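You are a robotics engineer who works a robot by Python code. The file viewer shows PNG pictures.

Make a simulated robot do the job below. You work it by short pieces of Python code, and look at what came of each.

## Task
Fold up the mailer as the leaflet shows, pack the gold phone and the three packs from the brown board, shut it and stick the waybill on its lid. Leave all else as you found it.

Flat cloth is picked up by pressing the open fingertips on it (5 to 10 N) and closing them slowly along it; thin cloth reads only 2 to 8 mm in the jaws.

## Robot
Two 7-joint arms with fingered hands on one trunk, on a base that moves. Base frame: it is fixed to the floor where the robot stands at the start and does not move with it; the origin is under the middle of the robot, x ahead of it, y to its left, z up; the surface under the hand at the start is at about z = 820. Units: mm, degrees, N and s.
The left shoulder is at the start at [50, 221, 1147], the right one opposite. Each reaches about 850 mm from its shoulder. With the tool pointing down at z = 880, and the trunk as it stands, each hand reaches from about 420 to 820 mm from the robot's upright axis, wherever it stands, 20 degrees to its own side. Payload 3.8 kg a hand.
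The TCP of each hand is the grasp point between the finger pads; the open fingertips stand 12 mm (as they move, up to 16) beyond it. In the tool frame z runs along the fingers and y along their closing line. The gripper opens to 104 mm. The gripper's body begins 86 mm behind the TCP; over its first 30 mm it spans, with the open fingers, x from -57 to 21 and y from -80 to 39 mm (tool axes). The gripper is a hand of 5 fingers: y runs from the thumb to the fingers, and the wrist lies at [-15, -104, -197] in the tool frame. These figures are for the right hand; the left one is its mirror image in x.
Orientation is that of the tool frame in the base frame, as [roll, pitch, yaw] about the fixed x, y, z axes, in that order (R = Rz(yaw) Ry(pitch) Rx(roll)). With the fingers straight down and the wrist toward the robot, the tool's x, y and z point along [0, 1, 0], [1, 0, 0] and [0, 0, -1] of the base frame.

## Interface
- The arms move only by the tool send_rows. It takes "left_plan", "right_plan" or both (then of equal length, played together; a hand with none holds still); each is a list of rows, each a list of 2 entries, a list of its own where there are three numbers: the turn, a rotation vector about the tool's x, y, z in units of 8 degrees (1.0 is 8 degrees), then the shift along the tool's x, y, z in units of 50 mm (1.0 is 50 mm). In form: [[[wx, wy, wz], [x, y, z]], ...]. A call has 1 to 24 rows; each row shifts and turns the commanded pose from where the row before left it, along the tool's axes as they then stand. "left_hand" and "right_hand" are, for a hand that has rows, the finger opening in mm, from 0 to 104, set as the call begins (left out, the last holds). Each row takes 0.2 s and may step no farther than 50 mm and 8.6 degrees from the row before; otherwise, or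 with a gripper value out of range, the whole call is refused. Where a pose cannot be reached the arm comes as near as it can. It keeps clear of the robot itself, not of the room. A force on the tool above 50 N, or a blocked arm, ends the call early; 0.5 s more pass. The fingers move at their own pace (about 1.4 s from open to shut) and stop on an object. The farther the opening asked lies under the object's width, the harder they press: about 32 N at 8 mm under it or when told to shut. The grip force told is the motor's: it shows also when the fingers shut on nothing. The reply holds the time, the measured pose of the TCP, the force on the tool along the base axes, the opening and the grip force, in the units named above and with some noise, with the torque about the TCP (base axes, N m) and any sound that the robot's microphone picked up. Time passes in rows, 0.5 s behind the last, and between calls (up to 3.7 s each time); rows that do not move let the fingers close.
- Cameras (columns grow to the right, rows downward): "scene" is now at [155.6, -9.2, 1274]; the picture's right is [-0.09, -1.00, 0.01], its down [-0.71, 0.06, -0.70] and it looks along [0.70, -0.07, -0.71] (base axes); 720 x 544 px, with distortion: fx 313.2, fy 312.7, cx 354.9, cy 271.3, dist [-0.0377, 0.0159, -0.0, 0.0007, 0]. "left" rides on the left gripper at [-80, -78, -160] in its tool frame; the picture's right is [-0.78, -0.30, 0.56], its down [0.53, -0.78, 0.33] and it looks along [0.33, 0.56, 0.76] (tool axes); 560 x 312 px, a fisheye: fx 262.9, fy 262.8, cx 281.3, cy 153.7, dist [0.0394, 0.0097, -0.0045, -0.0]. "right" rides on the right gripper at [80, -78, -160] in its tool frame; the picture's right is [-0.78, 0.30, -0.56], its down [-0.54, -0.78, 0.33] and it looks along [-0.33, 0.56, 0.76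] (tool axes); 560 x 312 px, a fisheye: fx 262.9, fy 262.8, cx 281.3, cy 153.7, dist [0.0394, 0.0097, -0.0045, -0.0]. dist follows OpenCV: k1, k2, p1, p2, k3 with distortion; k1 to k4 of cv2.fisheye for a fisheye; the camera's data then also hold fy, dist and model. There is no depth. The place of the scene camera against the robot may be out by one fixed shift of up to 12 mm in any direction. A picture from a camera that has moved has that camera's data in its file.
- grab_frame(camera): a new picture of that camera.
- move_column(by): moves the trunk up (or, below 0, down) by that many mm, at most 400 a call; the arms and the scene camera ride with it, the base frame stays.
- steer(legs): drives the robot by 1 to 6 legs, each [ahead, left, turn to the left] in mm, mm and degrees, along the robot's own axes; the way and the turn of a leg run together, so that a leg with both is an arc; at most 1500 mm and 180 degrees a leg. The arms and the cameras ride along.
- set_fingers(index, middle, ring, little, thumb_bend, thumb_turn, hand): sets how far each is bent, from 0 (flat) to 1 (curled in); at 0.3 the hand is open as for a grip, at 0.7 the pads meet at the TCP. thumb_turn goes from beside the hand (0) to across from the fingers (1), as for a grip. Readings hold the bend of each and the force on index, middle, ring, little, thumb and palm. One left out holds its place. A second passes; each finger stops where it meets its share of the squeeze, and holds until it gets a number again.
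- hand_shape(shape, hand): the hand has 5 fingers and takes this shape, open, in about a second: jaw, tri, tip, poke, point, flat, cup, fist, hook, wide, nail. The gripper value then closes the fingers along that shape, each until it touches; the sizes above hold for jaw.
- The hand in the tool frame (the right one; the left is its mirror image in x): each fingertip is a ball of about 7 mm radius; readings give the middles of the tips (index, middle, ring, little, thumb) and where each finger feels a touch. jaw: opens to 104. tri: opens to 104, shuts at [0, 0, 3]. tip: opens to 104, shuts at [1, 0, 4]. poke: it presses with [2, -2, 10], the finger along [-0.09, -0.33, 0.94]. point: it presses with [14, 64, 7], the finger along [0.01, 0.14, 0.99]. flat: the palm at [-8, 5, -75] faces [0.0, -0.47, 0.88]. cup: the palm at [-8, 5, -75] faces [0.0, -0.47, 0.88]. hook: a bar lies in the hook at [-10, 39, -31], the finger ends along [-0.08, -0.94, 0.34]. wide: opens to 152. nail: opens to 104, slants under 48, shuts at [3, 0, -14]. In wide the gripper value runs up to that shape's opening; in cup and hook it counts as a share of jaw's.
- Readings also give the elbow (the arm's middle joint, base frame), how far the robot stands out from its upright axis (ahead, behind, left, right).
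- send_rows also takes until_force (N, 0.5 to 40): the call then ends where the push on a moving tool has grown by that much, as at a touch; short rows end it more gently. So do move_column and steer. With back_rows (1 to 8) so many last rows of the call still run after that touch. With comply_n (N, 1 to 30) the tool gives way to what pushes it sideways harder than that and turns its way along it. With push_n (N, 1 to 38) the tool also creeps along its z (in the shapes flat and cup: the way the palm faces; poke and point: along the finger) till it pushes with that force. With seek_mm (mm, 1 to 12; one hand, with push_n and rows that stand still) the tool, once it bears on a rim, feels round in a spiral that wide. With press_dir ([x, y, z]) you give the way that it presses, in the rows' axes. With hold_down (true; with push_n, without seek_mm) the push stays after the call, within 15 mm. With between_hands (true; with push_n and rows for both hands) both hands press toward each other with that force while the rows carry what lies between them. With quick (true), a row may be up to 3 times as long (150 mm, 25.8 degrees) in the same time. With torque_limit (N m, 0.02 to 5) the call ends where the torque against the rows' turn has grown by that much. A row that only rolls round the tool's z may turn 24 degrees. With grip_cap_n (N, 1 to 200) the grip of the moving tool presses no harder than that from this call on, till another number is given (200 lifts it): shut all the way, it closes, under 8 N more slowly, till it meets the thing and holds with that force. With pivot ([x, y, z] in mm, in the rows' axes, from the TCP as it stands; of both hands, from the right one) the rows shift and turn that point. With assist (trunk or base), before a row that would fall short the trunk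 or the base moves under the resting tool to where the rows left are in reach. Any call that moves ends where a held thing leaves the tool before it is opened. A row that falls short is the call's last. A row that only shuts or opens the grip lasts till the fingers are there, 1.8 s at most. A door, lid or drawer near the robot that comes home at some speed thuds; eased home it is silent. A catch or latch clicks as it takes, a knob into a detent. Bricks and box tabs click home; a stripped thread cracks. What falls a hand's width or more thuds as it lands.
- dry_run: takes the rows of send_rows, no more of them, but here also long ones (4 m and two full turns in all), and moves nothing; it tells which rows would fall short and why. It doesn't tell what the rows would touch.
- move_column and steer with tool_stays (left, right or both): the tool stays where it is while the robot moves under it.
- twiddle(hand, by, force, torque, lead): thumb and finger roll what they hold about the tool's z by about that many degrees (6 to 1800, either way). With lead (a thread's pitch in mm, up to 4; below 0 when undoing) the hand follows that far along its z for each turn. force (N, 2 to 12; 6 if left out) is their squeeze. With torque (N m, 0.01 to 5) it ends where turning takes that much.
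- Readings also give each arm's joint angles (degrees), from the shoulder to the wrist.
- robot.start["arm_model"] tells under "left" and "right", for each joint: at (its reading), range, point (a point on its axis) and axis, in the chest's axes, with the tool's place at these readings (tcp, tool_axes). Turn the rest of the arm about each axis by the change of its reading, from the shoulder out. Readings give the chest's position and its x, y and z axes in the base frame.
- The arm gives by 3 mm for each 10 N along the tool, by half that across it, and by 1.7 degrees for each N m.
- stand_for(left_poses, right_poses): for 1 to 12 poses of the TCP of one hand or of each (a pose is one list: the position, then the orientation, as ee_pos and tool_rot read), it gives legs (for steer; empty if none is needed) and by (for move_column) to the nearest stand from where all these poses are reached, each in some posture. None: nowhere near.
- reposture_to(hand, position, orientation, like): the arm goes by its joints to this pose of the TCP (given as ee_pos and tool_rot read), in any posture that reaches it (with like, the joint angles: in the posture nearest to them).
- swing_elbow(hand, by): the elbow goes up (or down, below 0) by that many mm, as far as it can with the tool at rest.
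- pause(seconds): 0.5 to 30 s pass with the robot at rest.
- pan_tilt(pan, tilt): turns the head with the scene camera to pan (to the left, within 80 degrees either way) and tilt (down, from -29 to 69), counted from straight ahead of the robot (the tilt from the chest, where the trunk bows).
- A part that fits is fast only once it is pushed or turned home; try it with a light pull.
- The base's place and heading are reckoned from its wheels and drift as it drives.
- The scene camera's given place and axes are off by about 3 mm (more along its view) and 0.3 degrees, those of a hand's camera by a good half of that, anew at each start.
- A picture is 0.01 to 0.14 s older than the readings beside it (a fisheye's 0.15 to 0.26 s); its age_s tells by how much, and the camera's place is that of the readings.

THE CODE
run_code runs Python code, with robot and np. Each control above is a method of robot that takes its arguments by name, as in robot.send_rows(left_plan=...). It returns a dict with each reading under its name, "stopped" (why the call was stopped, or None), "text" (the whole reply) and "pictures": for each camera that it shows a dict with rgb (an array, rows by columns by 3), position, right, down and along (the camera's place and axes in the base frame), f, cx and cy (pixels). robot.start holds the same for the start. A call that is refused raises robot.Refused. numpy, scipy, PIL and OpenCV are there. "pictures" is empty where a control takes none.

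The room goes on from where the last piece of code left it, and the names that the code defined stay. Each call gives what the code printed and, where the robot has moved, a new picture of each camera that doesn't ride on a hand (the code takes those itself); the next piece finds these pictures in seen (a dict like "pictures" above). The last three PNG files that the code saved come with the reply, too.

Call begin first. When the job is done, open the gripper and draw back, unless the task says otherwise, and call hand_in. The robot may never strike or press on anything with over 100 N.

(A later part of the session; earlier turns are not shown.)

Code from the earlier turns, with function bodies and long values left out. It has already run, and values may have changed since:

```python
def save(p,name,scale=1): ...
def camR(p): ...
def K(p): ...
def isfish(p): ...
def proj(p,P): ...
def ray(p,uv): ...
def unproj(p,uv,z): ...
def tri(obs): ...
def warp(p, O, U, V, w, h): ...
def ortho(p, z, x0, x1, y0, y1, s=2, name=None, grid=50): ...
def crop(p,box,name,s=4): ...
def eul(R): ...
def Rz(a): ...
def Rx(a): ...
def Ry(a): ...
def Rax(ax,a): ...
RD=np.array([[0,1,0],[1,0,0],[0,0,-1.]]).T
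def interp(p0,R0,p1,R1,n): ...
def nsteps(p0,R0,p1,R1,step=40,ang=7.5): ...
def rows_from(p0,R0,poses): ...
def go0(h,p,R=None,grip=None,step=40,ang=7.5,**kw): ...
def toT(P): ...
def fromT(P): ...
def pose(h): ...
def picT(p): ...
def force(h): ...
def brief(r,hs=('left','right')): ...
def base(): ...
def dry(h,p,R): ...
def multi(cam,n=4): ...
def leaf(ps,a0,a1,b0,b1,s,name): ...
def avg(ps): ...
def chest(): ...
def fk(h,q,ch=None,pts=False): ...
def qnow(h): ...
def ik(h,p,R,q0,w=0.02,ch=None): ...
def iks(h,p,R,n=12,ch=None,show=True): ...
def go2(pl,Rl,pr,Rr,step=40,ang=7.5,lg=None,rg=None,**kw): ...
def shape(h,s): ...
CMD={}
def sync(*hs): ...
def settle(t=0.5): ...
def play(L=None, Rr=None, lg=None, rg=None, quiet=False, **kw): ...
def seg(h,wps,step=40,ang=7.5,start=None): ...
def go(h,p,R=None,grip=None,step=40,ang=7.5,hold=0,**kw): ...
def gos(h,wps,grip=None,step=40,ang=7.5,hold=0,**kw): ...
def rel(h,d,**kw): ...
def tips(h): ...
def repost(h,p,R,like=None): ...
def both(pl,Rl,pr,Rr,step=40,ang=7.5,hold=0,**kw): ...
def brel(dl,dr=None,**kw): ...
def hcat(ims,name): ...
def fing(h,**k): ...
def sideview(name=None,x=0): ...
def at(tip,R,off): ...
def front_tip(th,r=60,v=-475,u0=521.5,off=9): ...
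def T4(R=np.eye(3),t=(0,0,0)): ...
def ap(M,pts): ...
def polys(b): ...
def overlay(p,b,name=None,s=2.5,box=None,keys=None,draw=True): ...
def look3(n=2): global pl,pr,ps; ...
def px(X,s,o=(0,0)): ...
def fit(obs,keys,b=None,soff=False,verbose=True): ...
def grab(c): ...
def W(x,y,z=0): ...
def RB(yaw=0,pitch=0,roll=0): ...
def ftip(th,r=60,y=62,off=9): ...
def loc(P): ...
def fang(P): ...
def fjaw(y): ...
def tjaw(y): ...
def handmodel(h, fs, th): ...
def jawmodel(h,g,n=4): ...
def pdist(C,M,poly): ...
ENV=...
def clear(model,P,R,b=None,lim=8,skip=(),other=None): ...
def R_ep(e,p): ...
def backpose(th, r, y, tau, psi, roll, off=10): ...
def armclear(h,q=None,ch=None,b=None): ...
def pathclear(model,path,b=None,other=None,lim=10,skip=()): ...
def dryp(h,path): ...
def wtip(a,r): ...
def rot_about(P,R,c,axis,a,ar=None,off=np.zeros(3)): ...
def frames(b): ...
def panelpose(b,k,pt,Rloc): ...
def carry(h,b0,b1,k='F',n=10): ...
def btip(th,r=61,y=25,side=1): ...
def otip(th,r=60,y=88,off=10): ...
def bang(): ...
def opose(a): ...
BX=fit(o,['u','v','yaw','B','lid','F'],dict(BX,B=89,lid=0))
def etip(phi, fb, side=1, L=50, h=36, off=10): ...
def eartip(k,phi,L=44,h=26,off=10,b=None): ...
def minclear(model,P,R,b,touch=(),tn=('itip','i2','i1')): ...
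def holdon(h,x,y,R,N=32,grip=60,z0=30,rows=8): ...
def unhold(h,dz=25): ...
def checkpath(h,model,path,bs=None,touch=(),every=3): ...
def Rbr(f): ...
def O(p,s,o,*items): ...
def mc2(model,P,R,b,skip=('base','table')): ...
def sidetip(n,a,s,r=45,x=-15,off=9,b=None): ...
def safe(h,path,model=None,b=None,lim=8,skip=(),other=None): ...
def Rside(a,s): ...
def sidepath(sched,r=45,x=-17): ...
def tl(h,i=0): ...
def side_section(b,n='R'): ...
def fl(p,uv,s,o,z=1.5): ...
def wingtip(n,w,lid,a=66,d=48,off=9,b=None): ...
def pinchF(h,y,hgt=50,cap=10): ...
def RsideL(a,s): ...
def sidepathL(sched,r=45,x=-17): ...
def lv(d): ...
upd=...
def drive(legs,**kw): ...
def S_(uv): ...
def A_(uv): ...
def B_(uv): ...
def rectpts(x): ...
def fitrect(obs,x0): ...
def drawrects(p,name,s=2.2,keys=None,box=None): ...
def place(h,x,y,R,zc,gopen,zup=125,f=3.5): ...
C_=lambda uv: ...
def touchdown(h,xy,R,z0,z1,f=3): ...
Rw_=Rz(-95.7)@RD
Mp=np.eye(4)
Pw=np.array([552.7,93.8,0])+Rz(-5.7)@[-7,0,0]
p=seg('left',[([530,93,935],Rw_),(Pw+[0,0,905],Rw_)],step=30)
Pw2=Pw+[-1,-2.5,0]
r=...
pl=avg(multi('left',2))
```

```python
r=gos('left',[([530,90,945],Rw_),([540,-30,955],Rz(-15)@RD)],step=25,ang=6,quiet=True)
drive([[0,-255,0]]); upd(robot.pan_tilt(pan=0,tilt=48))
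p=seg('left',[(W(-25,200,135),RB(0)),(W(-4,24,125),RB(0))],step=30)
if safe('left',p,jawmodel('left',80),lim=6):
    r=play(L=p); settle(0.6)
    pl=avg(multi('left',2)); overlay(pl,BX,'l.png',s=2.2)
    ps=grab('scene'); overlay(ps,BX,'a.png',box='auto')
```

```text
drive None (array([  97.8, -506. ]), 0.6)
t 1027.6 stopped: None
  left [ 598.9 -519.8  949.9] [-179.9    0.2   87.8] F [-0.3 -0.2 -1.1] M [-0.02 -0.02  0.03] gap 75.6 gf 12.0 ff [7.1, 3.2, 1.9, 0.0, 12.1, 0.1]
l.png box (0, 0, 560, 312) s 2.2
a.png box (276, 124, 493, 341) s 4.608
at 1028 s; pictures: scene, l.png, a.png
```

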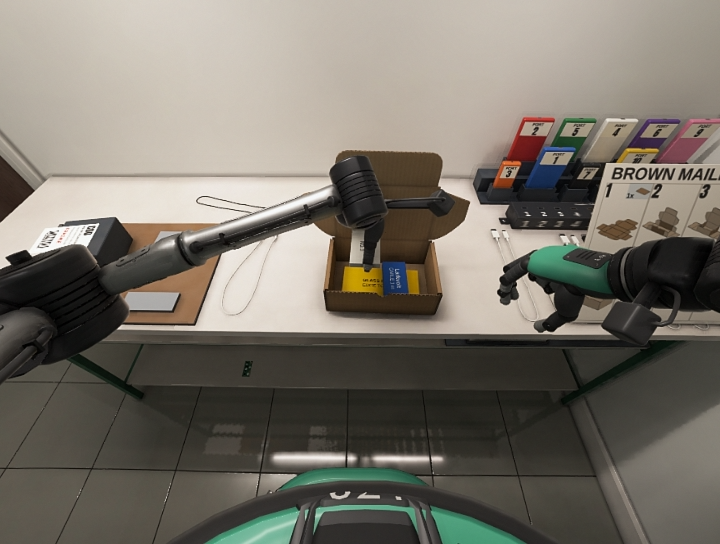

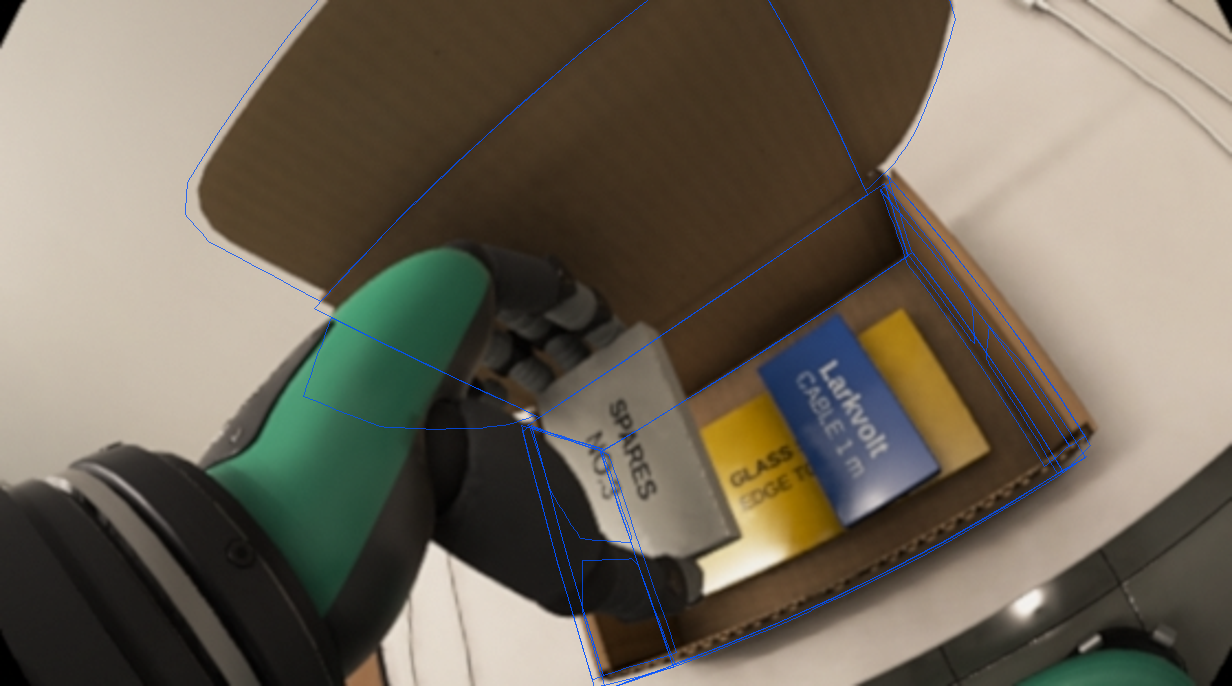

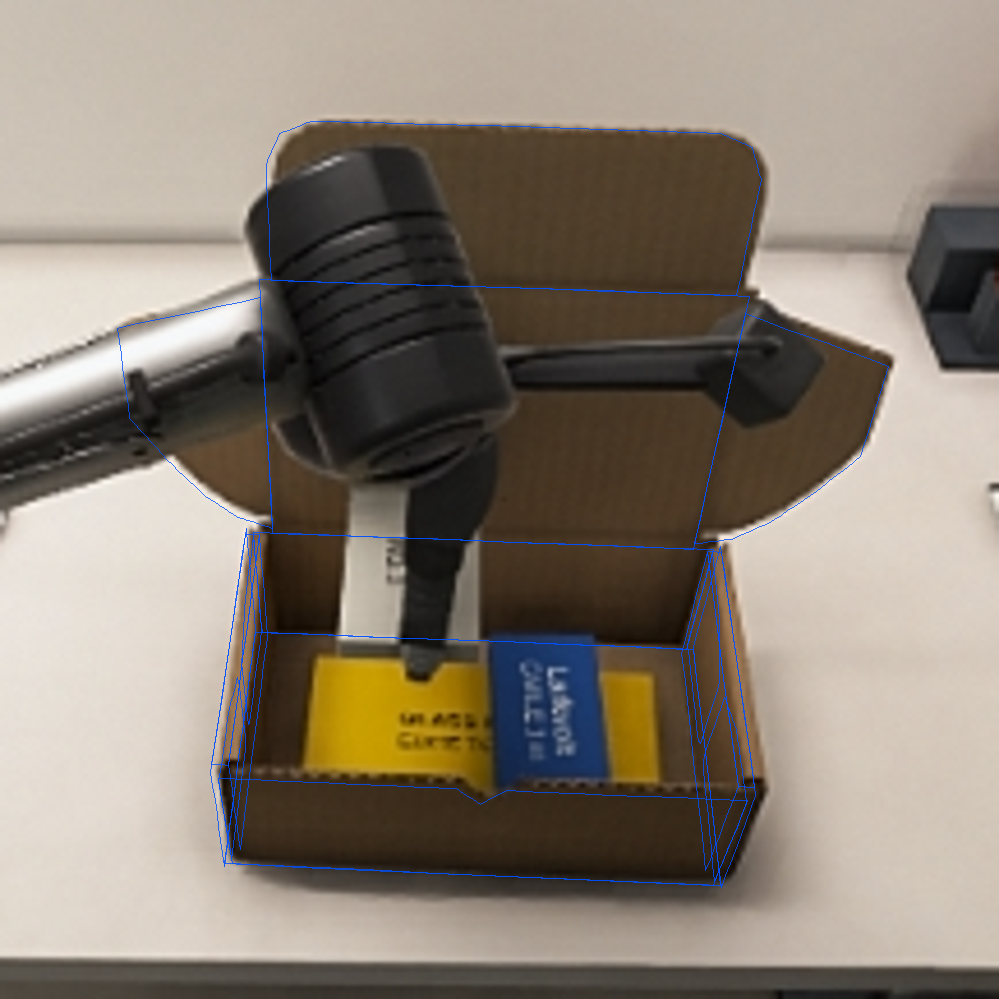

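```python
BX['u']+=3; BX['v']-=3
r=place('left',-4,25,RB(0),25,88,f=3)
if r is not None:
    r=play(L=[CMD['left']]*3,lg=0,grip_cap_n=2,quiet=True)
    r=play(L=[CMD['left']]*5,lg=89); settle(0.5); print([loc(t).round(0) for t in tips('left')])
    r=go('left',W(-4,25,48),RB(0),step=6)
    r=go('left',W(-6,25,125),RB(0),step=20,quiet=True)
    r=go('left',W(-60,120,150),RB(-20),step=30,quiet=True); settle(0.5)
    pl=avg(multi('left',2)); overlay(pl,BX,'l.png',s=2.2)
    r=go('left',[480,-260,975],Rz(-25)@RD,step=35,quiet=True,grip_cap_n=200)
    drive([[0,-40,0]])
    settle(0.5); ps=avg(multi('scene',2)); overlay(ps,BX,'a.png',box=(250,120,480,350),s=4)
```

```text
t 1033.8 stopped: stopped in row 12 (left hand): the force on the tool changed by as much as was asked; the commanded pose now lies on the row's line, as far along as the tool got
  left [ 600.9 -520.8  848.3] [-180.     0.2   87.8] F [-0.5 -0.9  1.3] M [-0.01 -0.04 -0.02] gap 75.9 gf 11.8 ff [7.0, 3.2, 1.9, 0.0, 12.1, 0.0]
  > stopped in row 12 (left hand): the force on the tool changed by as much as was asked; the commanded pose now lies on the row's line, as far along as the tool got
down at [-3.3 26.2 25.8]
t 1036.4 stopped: None
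  left [ 601.  -520.9  847.9] [-179.9    0.2   87.8] F [ 0.2  0.5 -0.3] M [ 0.03 -0.01 -0.02] gap 88.4 gf 0.2 ff [0.0, 0.1, 0.1, 0.0, 0.1, 0.0]
[array([49., 20., 22.]), array([47., 37., 22.]), array([49., 53., 25.]), array([48., 69., 42.]), array([-55.,  26.,  22.])]
t 1038.4 stopped: None
  left [ 600.3 -522.   868.7] [-179.9    0.    87.9] F [-0.3  0.4 -0.4] M [-0.04 -0.    0.02] gap 88.2 gf 0.0 ff [0.0, 0.0, 0.0, 0.0, 0.1, 0.0]
l.png box (0, 0, 560, 312) s 2.2
drive None (array([ 100.1, -549.9]), 1.1)
a.png box (250, 120, 480, 350) s 4
at 1045 s; pictures: scene, l.png, a.png
```

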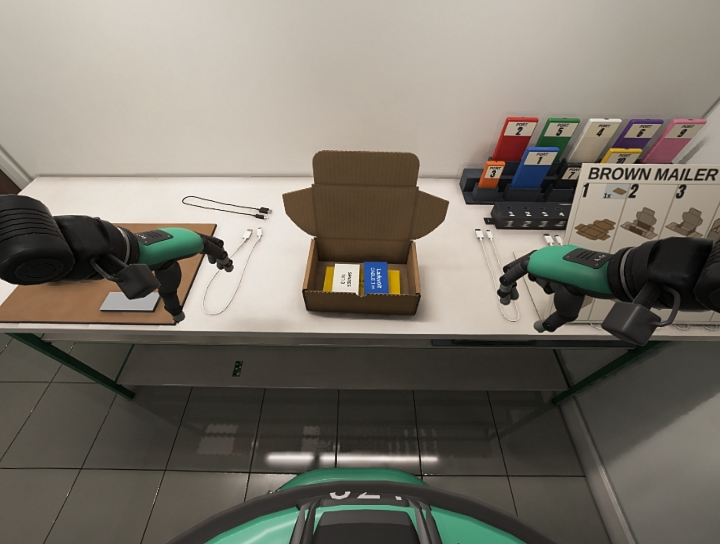

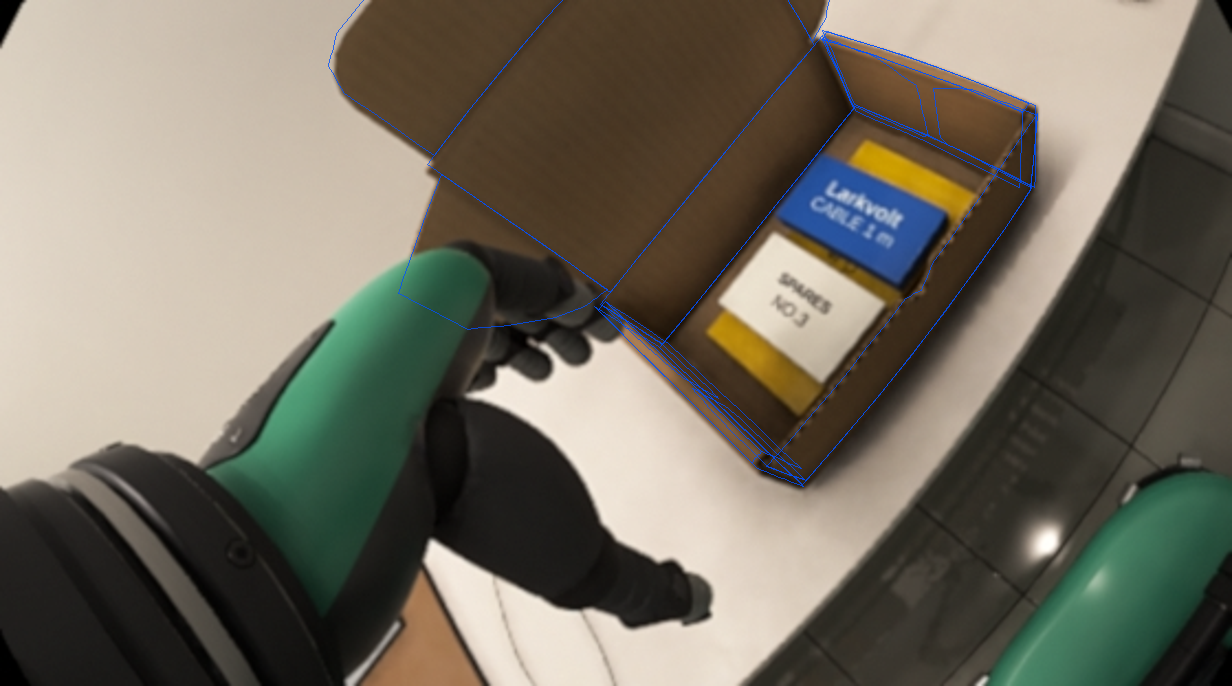

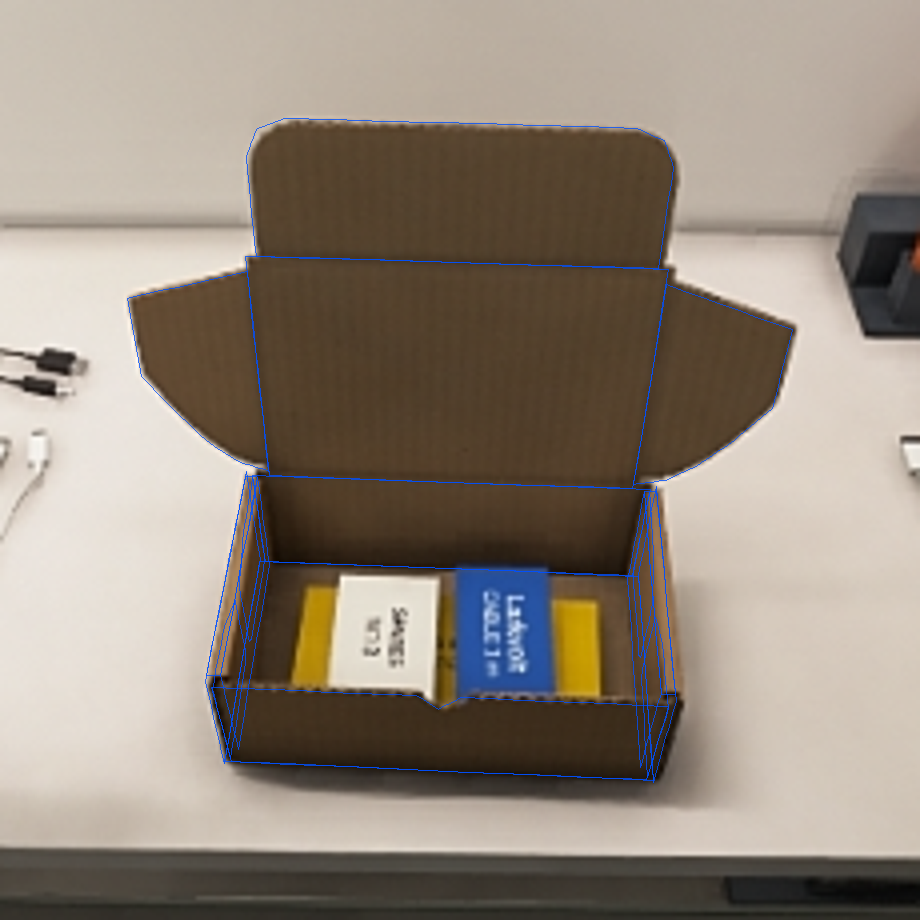

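```python
obs=O(ps,4,(250,120),('WL',(101,61),(127,298)),('WL',(56,61),(141,376)),('WR',(101,-61),(796,325)),('WR',(56,-61),(776,403)),('lid',(129.5,-95.3),(675,267)),('lid',(129.5,95.3),(246,256)),('F',(-59.5,0),(444,709)),('L',(-68,71),(211,679)),('R',(-68,-71),(682,693)))
b=fit(obs,['u','v','yaw','F','lid'],dict(BX)); BX.update(b)
def lidpt(a,y,off=0,b=None,k='lid'): return ap(frames(b or BX)[k],[(a,y,off)])[0]
res=[]
for roll in(-40,-50,-60,-70):
  for a in(95,103):
    for y in(74,82):
        R=RB(0,-5,roll); P=lidpt(a,y)
        C,rad,nm=jawmodel('left',4); keep=np.array([not(n.endswith('tip') or n in('i2','m2','r2','l2','t2')) for n in nm]); m2=(C[keep],rad[keep],[n for n,k in zip(nm,keep) if k])
        c1=mc2(m2,P,R,BX,skip=('table','base','lid')); c2=min(clear(jawmodel('left',4),P,R,dict(BX,T=t),lim=200)['T'][::-1] for t in(0,60,90,108))
        q,e,m=ik('left',P,R,qnow('left')); res.append((roll,a,y,c1,c2,round(e),round(m)))
for r_ in res: print(r_)
```

```text
{'u': 606.3, 'v': -549.25, 'yaw': -1.44, 'F': 84.36, 'lid': -4.32} rms 0.38 max 1.0 
(-40, 95, 74, (10, 'WL', 'l1'), (-9, 't1'), 0, 54)
(-40, 95, 82, (9, 'WL', 'l1'), (-4, 't1'), 0, 54)
(-40, 103, 74, (10, 'WL', 'l1'), (-10, 't1'), 0, 54)
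(-40, 103, 82, (9, 'WL', 'l1'), (-8, 't1'), 0, 54)
(-50, 95, 74, (-1, 'WL', 'palm0'), (-6, 't1'), 0, 56)
(-50, 95, 82, (3, 'WL', 'palm0'), (1, 't1'), 0, 56)
(-50, 103, 74, (6, 'WL', 'palm0'), (-8, 't1'), 0, 55)
(-50, 103, 82, (9, 'WL', 'l1'), (-5, 't1'), 0, 55)
(-60, 95, 74, (-8, 'WL', 'palm0'), (-1, 't1'), 0, 58)
(-60, 95, 82, (-1, 'WL', 'palm0'), (4, 't1'), 0, 58)
(-60, 103, 74, (-5, 'WL', 'palm0'), (-6, 't1'), 0, 57)
(-60, 103, 82, (1, 'WL', 'palm0'), (-1, 't1'), 0, 58)
(-70, 95, 74, (-9, 'WL', 'palm0'), (3, 't1'), 0, 57)
(-70, 95, 82, (-6, 'WL', 'palm0'), (7, 't1'), 0, 56)
(-70, 103, 74, (-8, 'WL', 'palm0'), (-3, 't1'), 0, 57)
(-70, 103, 82, (-1, 'WL', 'palm0'), (1, 't1'), 0, 57)
at 1045 s; pictures: none, as the robot has not moved
```

```python
Rpin=RB(0,-4,-57); Ppin=lidpt(95,86); zt=Rpin[:,2]
shape('right','jaw')
pL=seg('left',[(Ppin-zt*110+lv((-40,0,0)),Rpin),(Ppin-zt*70,Rpin)],step=30)
checkpath('left',jawmodel('left',50),pL,every=3); print(dryp('left',pL))
print(pathclear(jawmodel('left',50),seg('left',[(Ppin,Rpin)],step=10,start=pL[-1]),BX,lim=10))
FT_R=np.array([0,56,4.])
def tucktip(t,r=54,y=30,off=9,b=None):
    b=dict(b or BX); b['T']=t; return ap(frames(b)['T'],[(r,y,-off)])[0],b
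def Rt(t): return RB(8,22-14*np.clip(t/100,0,1),0)
ts=np.linspace(0,105,16)
stT=[at(tucktip(t)[0],Rt(t),FT_R) for t in ts]; bsT=[tucktip(t)[1] for t in ts]
LP=(jawmodel('left',4),Ppin,Rpin)
q=qnow('right')
for (P,R),b in list(zip(stT,bsT))[::3]:
    q,e,m=ik('right',P,R,q); print(b['T'],loc(P).round(0),q.round(0),round(e),round(m),clear(jawmodel('right',98),P,R,b,lim=12,other=LP),armclear('right',q,None,b))
```

```text
right jaw [0.31, 0.31, 0.37, 0.42, 0.33, 0.97] [[5.7, 57.3, 2.7], [-11.6, 57.7, 4.2], [-28.3, 49.9, 2.0], [-43.6, 47.2, -15.0], [-0.5, -58.3, 2.5]] None
0 [-113.  235.  161.] [31, 85, -39, 131, 69, -47, 28] e 0 m 13 leaf 672 box 318 (136, 'FL', 'itip')
3 [-57. 214. 185.] [31, 72, -33, 117, 83, -50, 26] e 0 m 27 leaf 678 box 288 (104, 'WL', 'i1')
6 [ -1. 193. 209.] [30, 56, -23, 104, 87, -55, 29] e 0 m 40 leaf 680 box 259 (61, 'WL', 'mtip')
9 [ 56. 161. 214.] [35, 41, -23, 91, 85, -56, 32] e 0 m 53 leaf 654 box 211 (19, 'WL', 'rtip')
10 [ 75. 145. 203.] [39, 38, -26, 86, 83, -54, 31] e 0 m 58 leaf 634 box 184 (17, 'WL', 'rtip')
every row is in reach
{'WL': (6, 'palm0', 3)}
0.0 [ 34.  23. 236.] [ 77.  29. -80. 110.  21. -80.  76.] 0 34 {'T': ('i2', -5)} {'leaflet': 202, 'table': 284, 'box': 191, 'elbow': [390.0, -879.0, 1171.0]}
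21.0 [ 14.  22. 239.] [ 84.  30. -86. 113.  28. -81.  80.] 0 31 {'T': ('itip', -1)} {'leaflet': 212, 'table': 313, 'box': 189, 'elbow': [394.0, -883.0, 1202.0]}
42.0 [ -6.  22. 236.] [ 89.  30. -89. 115.  33. -82.  83.] 0 29 {'T': ('itip', 0)} {'leaflet': 220, 'table': 330, 'box': 190, 'elbow': [396.0, -884.0, 1220.0]}
63.0 [-22.  22. 226.] [ 90.  30. -92. 116.  37. -82.  85.] 0 28 {'T': ('itip', 0)} {'leaflet': 223, 'table': 337, 'box': 194, 'elbow': [396.0, -884.0, 1228.0]}
84.0 [-32.  22. 212.] [ 90.  30. -93. 117.  39. -82.  86.] 0 27 {'T': ('itip', 1)} {'leaflet': 222, 'table': 336, 'box': 199, 'elbow': [397.0, -883.0, 1226.0]}
105.0 [-35.  22. 194.] [ 88.  30. -92. 115.  39. -81.  85.] 0 29 {'T': ('mtip', 1)} {'leaflet': 217, 'table': 325, 'box': 204, 'elbow': [396.0, -882.0, 1215.0]}
at 1046 s; pictures: scene
```

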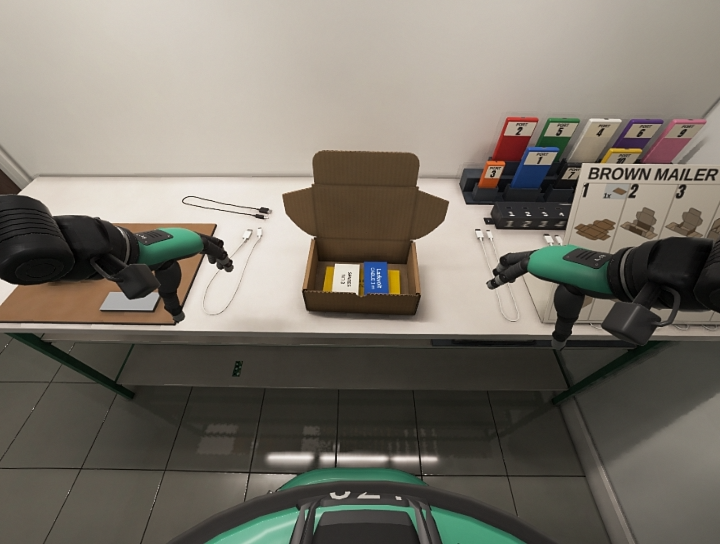

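```python
r=play(L=pL,lg=50,quiet=True); settle(0.8)
r=go('left',Ppin,Rpin,step=10,hold=1); settle(0.5)
Ml=np.linalg.inv(frames(BX)['lid']); print(ap(Ml,tips('left')).round(0))
pl=avg(multi('left',2)); overlay(pl,BX,'l.png',s=2.2)
ps=grab('scene'); overlay(ps,BX,'a.png',box=(230,100,480,350),s=4)
```

```text
t 1051.2 stopped: None
  left [ 682.6 -461.5  987.3] [-172.8   57.    94.7] F [ 0.3 -0.4 -0.1] M [-0.    0.01  0.02] gap 50.0 gf 0.1 ff [0.0, 0.0, 0.0, 0.0, 0.0, 0.0]
[[ 98.  83. -34.]
 [ 84.  93. -34.]
 [ 72. 105. -35.]
 [ 65. 123. -36.]
 [ 93.  88.  31.]]
l.png box (0, 0, 560, 312) s 2.2
a.png box (230, 100, 480, 350) s 4
at 1052 s; pictures: scene, l.png, a.png
```

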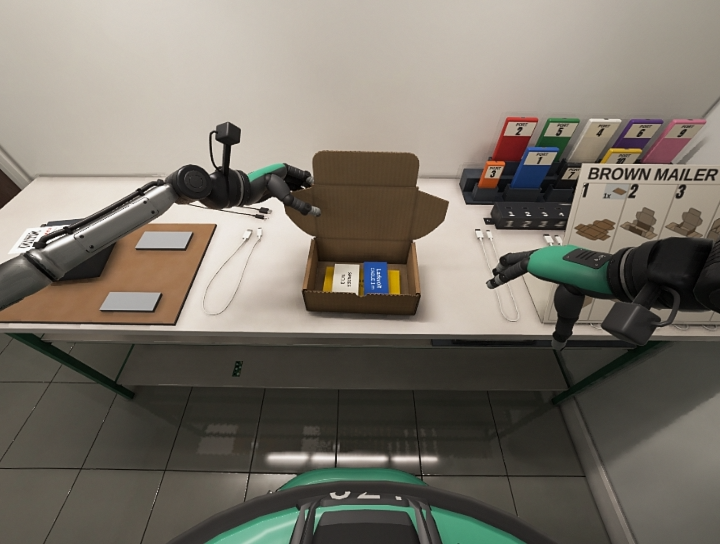

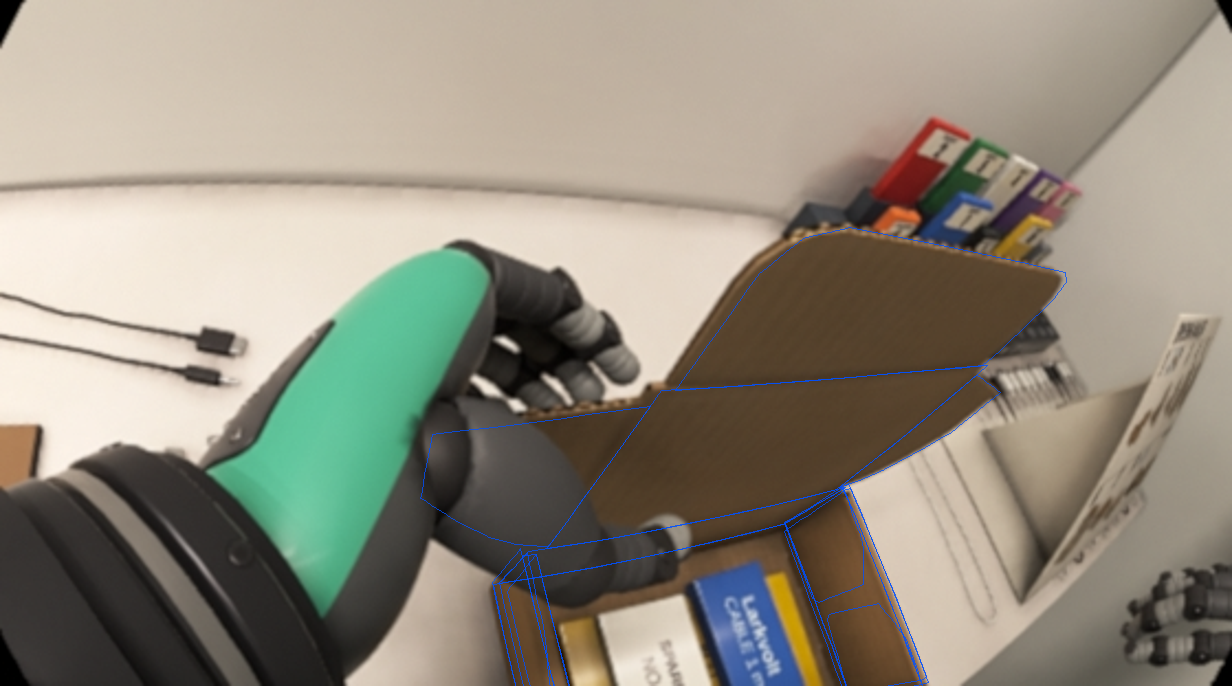

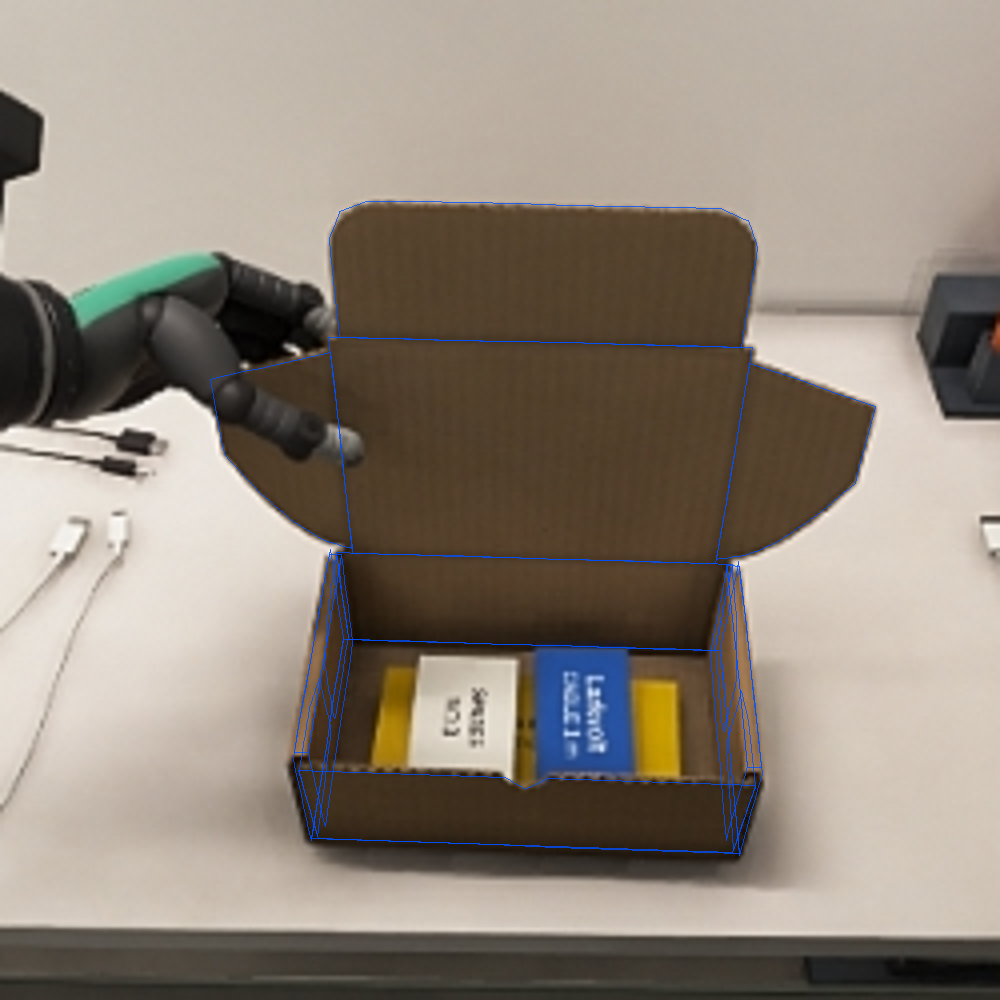

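```python
go('left',Ppin+lv((0,-4,0)),Rpin,step=4,quiet=True)
r=play(L=[CMD['left']]*7,lg=0,grip_cap_n=16); settle(0.5); print(ap(Ml,tips('left')).round(0))
def Rt(t): return RB(8,12-6*np.clip(t/100,0,1),0)
t0=tucktip(0,off=22)[0]
pR=seg('right',[(W(-100,-120,270),RB(20,15)),at(t0+[0,0,45],Rt(0),FT_R),at(t0,Rt(0),FT_R)],step=30)
LP=(jawmodel('left',4),)+pose('left')
print(len(pR)); checkpath('right',jawmodel('right',98),pR,every=4)
if safe('right',pR,jawmodel('right',98),other=LP,lim=6):
    r=play(Rr=pR,rg=98,grip_cap_n=200); settle(0.6)
    print(ap(np.linalg.inv(frames(BX)['T']),tips('right')).round(0))
pl=avg(multi('left',2)); overlay(pl,BX,'l.png',s=2.2)
```

```text
t 1056.5 stopped: None
  left [ 682.2 -466.5  987.4] [-172.8   57.    94.8] F [-0.1 -1.  -0.3] M [-0.06 -0.01  0.04] gap 0.1 gf 16.1 ff [10.4, 3.7, 1.6, 0.1, 15.3, 0.1]
[[ 96.  80.  -3.]
 [ 85.  87.  -3.]
 [ 74.  99.  -3.]
 [ 67. 118.  -3.]
 [ 93.  83.  10.]]
15
0 [-149. -218.  182.] [104, 96, -111, 144, 65, -49, 27] e 4 m 0 leaf 274 box 340 (129, 'leaflet', 'ltip')
4 [-110. -140.  252.] [128, 75, -124, 144, 55, -54, 62] e 10 m 0 leaf 316 box 317 (132, 'T', 'mtip')
8 [-38. -59. 278.] [90, 51, -82, 129, 45, -75, 70] e 0 m 15 leaf 275 box 266 (56, 'T', 'rtip')
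12 [ 45.  22. 289.] [97, 27, -88, 102, 48, -77, 73] e 0 m 38 leaf 238 box 211 (31, 'T', 'itip')
14 [ 45.  22. 244.] [89, 27, -86, 102, 40, -76, 74] e 0 m 39 leaf 218 box 180 (10, 'T', 'i2')
DRY right hand would fall short: row 1, 2, 3, 4, 5 (row 1: joint 4 at its end (1 is at the shoulder); short by 19.0 mm and 2.0 degrees; another posture of the arm reaches the last pose; with assist the robot looks for a place from which the rows are in reach)
l.png box (0, 0, 560, 312) s 2.2
at 1057 s; pictures: scene, l.png
```

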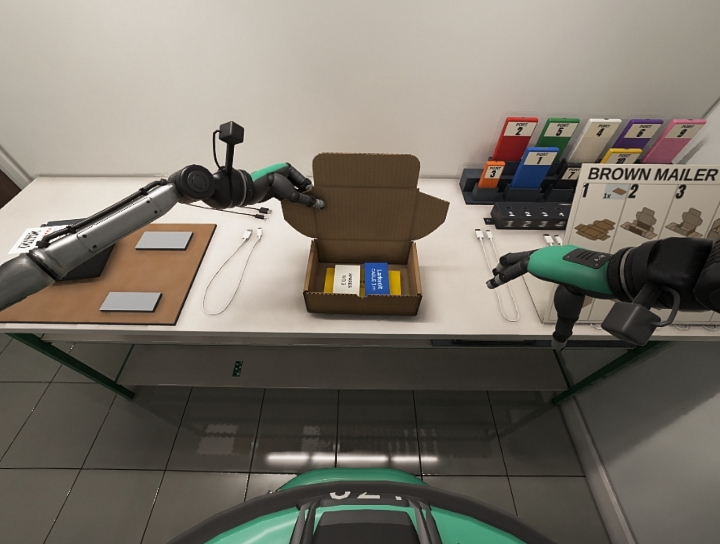

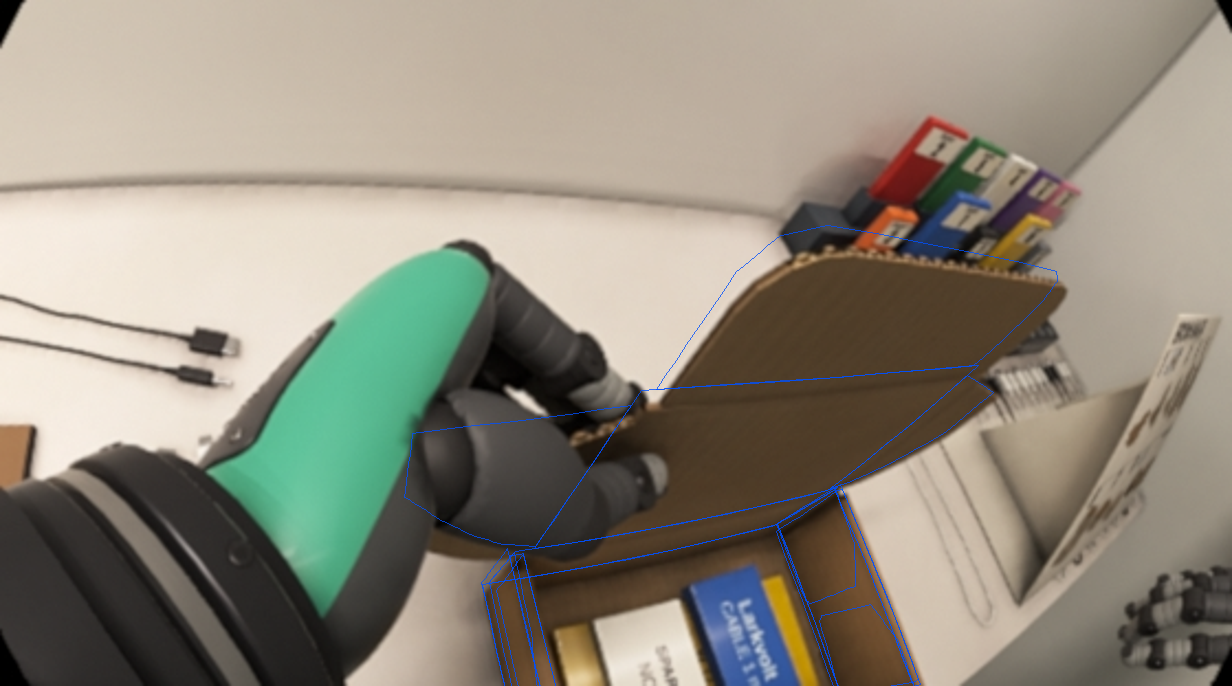

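```python
BX['lid']=-2.2
t0=tucktip(0,off=22)[0]
pR=seg('right',[(W(-70,-170,175),RB(25,3)),(W(-40,-80,270),RB(15,8)),at(t0+[0,0,45],Rt(0),FT_R),at(t0,Rt(0),FT_R)],step=30)
if safe('right',pR,jawmodel('right',98),other=LP,lim=6):
    r=play(Rr=pR,rg=98,grip_cap_n=200); settle(0.6)
    print(ap(np.linalg.inv(frames(BX)['T']),tips('right')).round(0))
    stT=[at(tucktip(t)[0],Rt(t),FT_R) for t in np.linspace(0,55,9)]
    r=play(Rr=seg('right',[stT[0]],step=6)+stT[1:]+[stT[-1]]); settle(0.5); print(force('left'))
    pl=avg(multi('left',2)); overlay(pl,dict(BX,T=55),'l.png',s=2.2)
    ps=grab('scene'); overlay(ps,dict(BX,T=55),'a.png',box=(230,100,480,350),s=4)
```

```text
t 1061.5 stopped: None
  right [ 645.4 -526.6 1067.4] [168.2   0.1  96.5] F [0.3 0.4 0.2] M [-0.01  0.02 -0.03] gap 96.5 gf 0.1 ff [0.0, 0.0, 0.0, 0.1, 0.1, 0.0]
[[ 54.  37. -22.]
 [ 53.  21. -24.]
 [ 57.   5. -25.]
 [ 75. -12. -21.]
 [ 29.  16.  87.]]
t 1065.0 stopped: None
  right [ 584.7 -523.  1060.4] [170.4  -0.2  96.6] F [ 3.9 -0.   4.9] M [ 0.07 -0.19 -0.03] gap 95.2 gf 0.1 ff [5.2, 0.0, 0.1, 0.1, 0.0, 0.1]
[-4.42 -0.68  0.9 ]
l.png box (0, 0, 560, 312) s 2.2
a.png box (230, 100, 480, 350) s 4
at 1066 s; pictures: scene, l.png, a.png
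```

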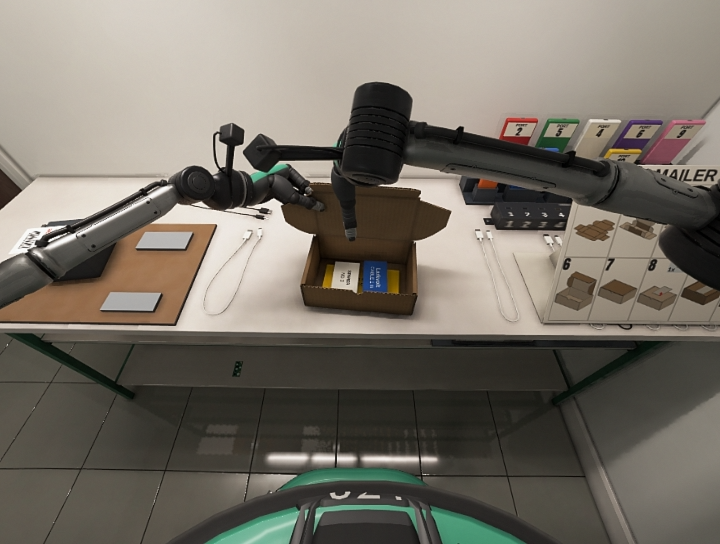

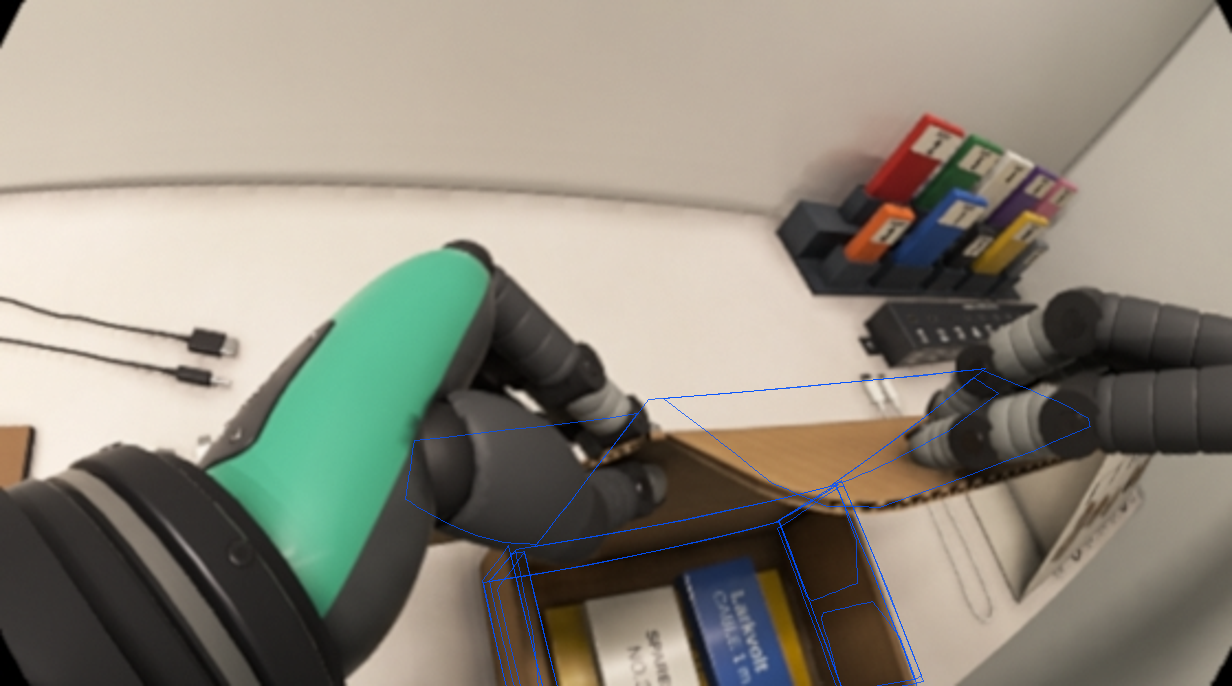

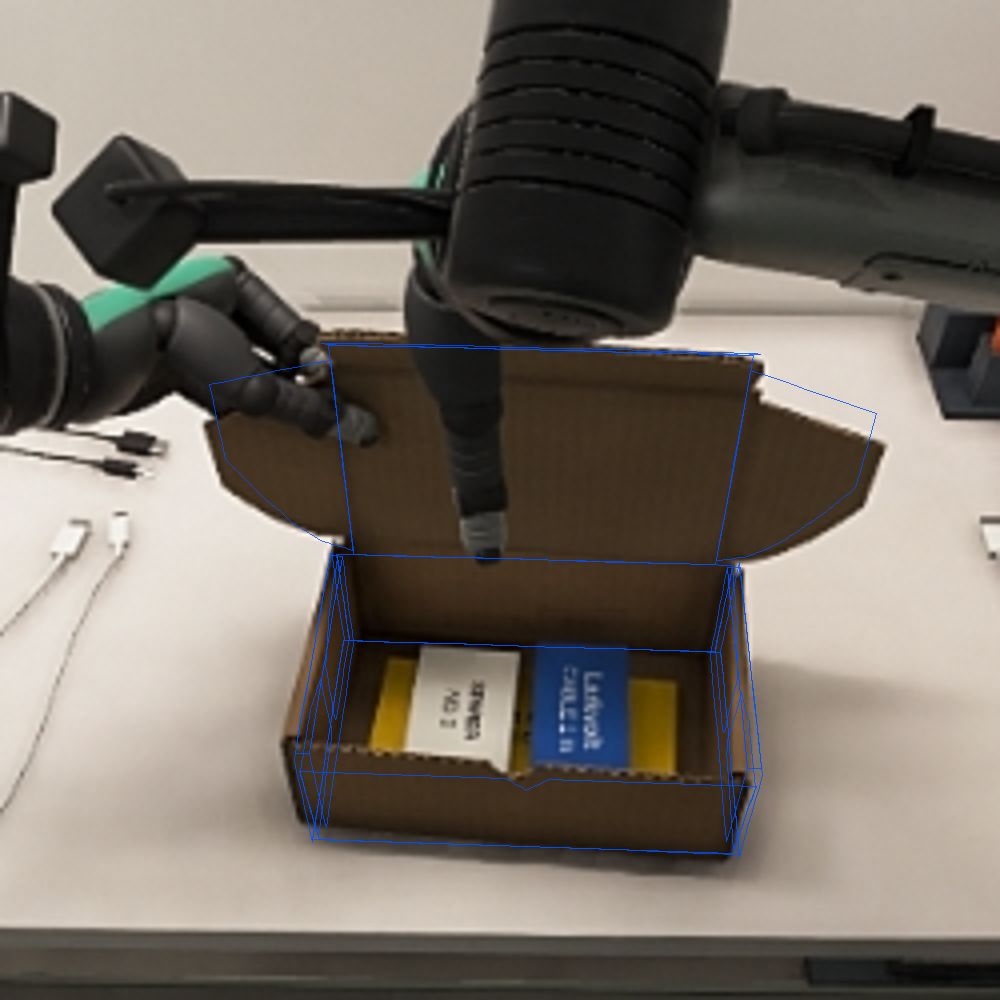

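```python
obs=O(ps,4,(230,100),('WL',(101,61),(204,422)),('WL',(56,61),(222,484)),('WR',(101,-61),(887,446)),('WR',(56,-61),(864,505)),('F',(-59.5,0),(521,779)),('L',(-68,71),(283,738)),('R',(-68,-71),(751,775)),('base',(-68,107.5),(299,820)),('base',(-68,-107.5),(728,858)),('T',(65,-73),(730,349)))
obs+=O(pl,2.2,(0,0),('T',(0,90.5),(668,437)),('T',(60,85),(805,502)))
b=fit(obs,['u','v','yaw','lid','WL','T'],dict(BX,T=35,lid=10)); 
overlay(ps,b,'a.png',box=(230,100,480,350),s=4); overlay(pl,b,'l.png',s=2.2)
print(ap(np.linalg.inv(frames(b)['T']),tips('right')).round(0)); print(ap(np.linalg.inv(frames(b)['lid']),tips('left')).round(0))
```

```text
{'u': 612.6, 'v': -546.06, 'yaw': -4.76, 'lid': 7.69, 'WL': 13.39, 'T': 32.38} rms 4.22 max 20.1 
a.png box (230, 100, 480, 350) s 4
l.png box (0, 0, 560, 312) s 2.2
[[ 48.  37.  -4.]
 [ 43.  22. -12.]
 [ 45.   6. -16.]
 [ 60. -10. -27.]
 [104.  11.  84.]]
[[ 99.  80.  -6.]
 [ 83.  89.  -6.]
 [ 71. 100.  -6.]
 [ 65. 119.  -1.]
 [ 95.  83.   6.]]
at 1066 s; pictures: a.png, l.png
```

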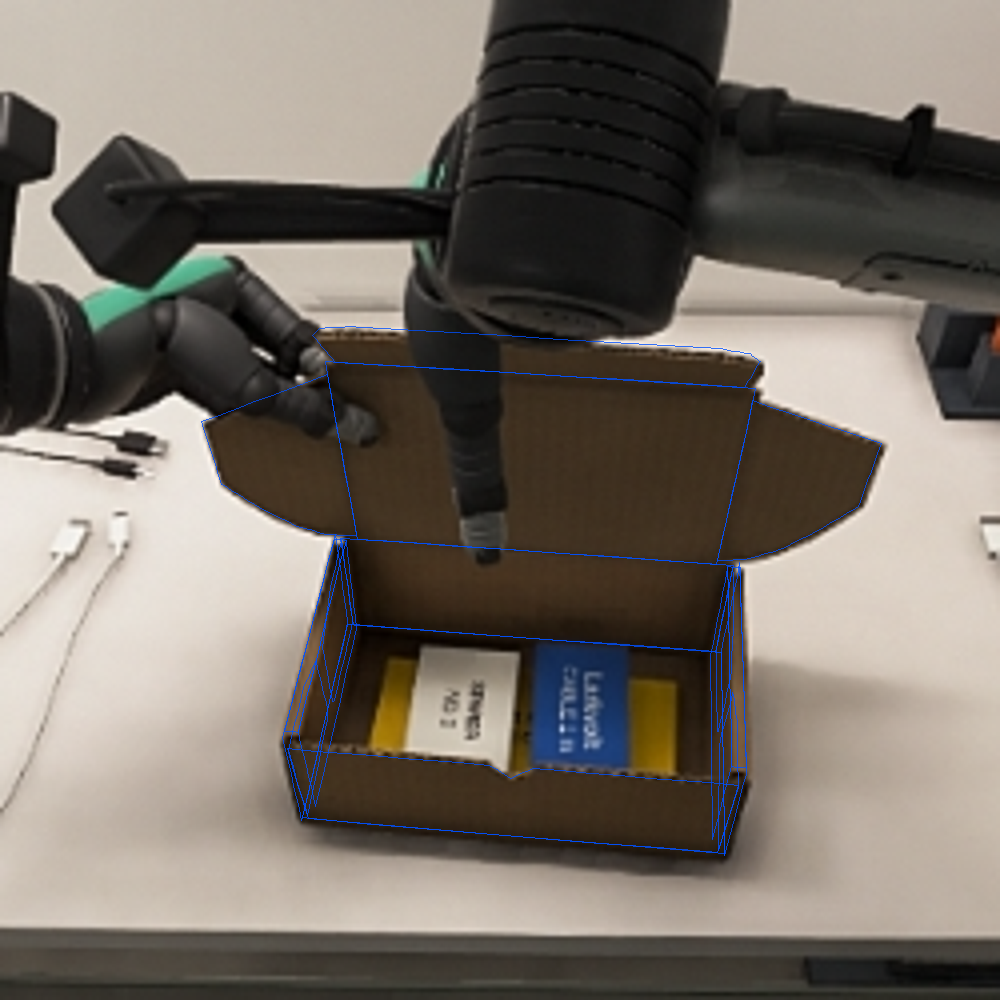

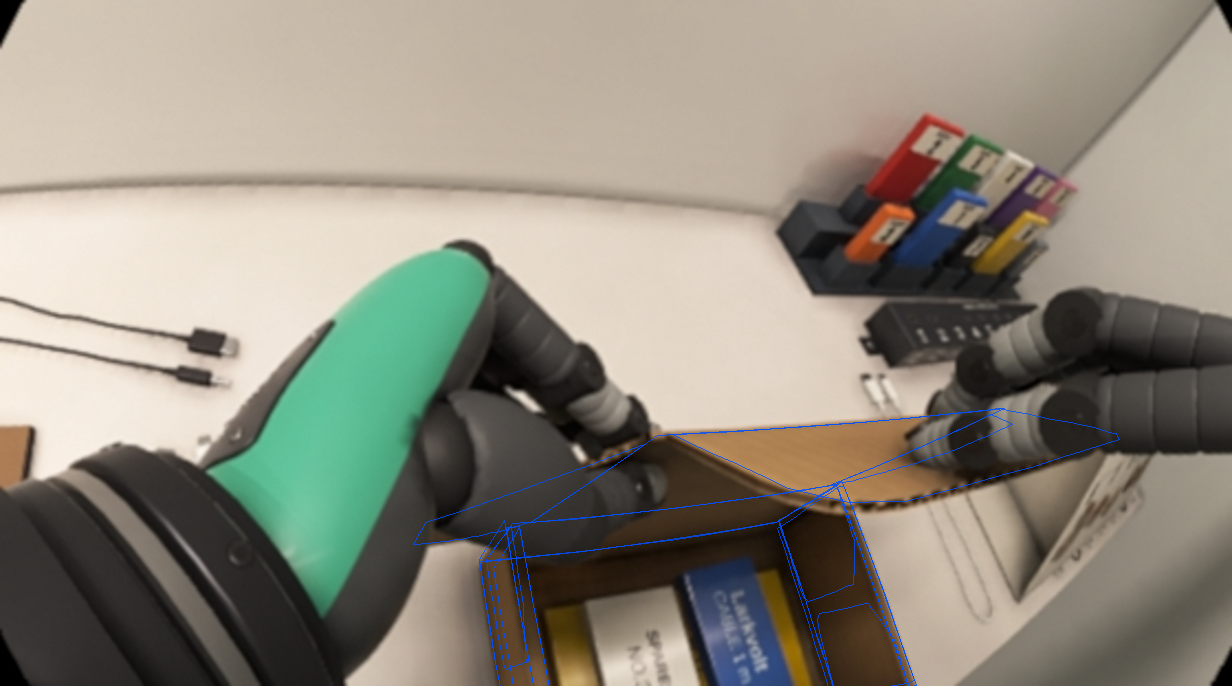

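```python
BX.update(b)
import inspect
print(BX)
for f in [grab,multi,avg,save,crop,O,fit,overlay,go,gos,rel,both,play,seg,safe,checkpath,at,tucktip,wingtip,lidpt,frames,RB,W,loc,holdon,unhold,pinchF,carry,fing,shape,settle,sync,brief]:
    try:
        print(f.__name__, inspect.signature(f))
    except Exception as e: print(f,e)
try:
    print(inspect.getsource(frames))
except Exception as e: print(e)
brief()
```

```text
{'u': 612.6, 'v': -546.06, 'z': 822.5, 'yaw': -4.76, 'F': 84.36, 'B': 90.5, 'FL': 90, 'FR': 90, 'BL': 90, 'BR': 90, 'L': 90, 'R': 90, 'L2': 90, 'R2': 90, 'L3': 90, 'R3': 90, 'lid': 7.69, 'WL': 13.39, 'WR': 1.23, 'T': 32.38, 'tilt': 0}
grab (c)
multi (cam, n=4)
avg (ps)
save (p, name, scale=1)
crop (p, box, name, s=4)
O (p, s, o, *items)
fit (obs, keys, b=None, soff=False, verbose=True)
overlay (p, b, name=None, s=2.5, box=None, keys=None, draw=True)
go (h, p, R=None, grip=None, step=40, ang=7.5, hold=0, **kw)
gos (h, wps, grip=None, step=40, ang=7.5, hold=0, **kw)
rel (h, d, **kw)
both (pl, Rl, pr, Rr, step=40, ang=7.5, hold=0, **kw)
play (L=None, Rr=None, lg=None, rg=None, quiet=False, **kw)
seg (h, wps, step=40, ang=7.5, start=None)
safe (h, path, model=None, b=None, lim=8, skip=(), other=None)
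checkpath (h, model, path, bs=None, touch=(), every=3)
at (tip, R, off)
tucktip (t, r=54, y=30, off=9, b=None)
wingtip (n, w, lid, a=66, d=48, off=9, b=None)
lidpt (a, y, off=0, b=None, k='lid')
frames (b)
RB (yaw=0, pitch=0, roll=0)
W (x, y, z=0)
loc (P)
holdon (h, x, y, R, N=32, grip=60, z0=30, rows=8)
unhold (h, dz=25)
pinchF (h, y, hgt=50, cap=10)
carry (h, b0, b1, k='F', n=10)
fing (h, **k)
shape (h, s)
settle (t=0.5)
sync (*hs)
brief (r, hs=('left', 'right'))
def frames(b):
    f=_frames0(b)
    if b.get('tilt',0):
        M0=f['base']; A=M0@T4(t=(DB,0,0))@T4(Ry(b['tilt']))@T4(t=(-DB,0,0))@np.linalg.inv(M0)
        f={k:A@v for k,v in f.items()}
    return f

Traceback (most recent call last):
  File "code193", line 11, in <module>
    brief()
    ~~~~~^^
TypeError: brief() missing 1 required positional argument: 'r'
at 1066 s; pictures: none, as the robot has not moved
```

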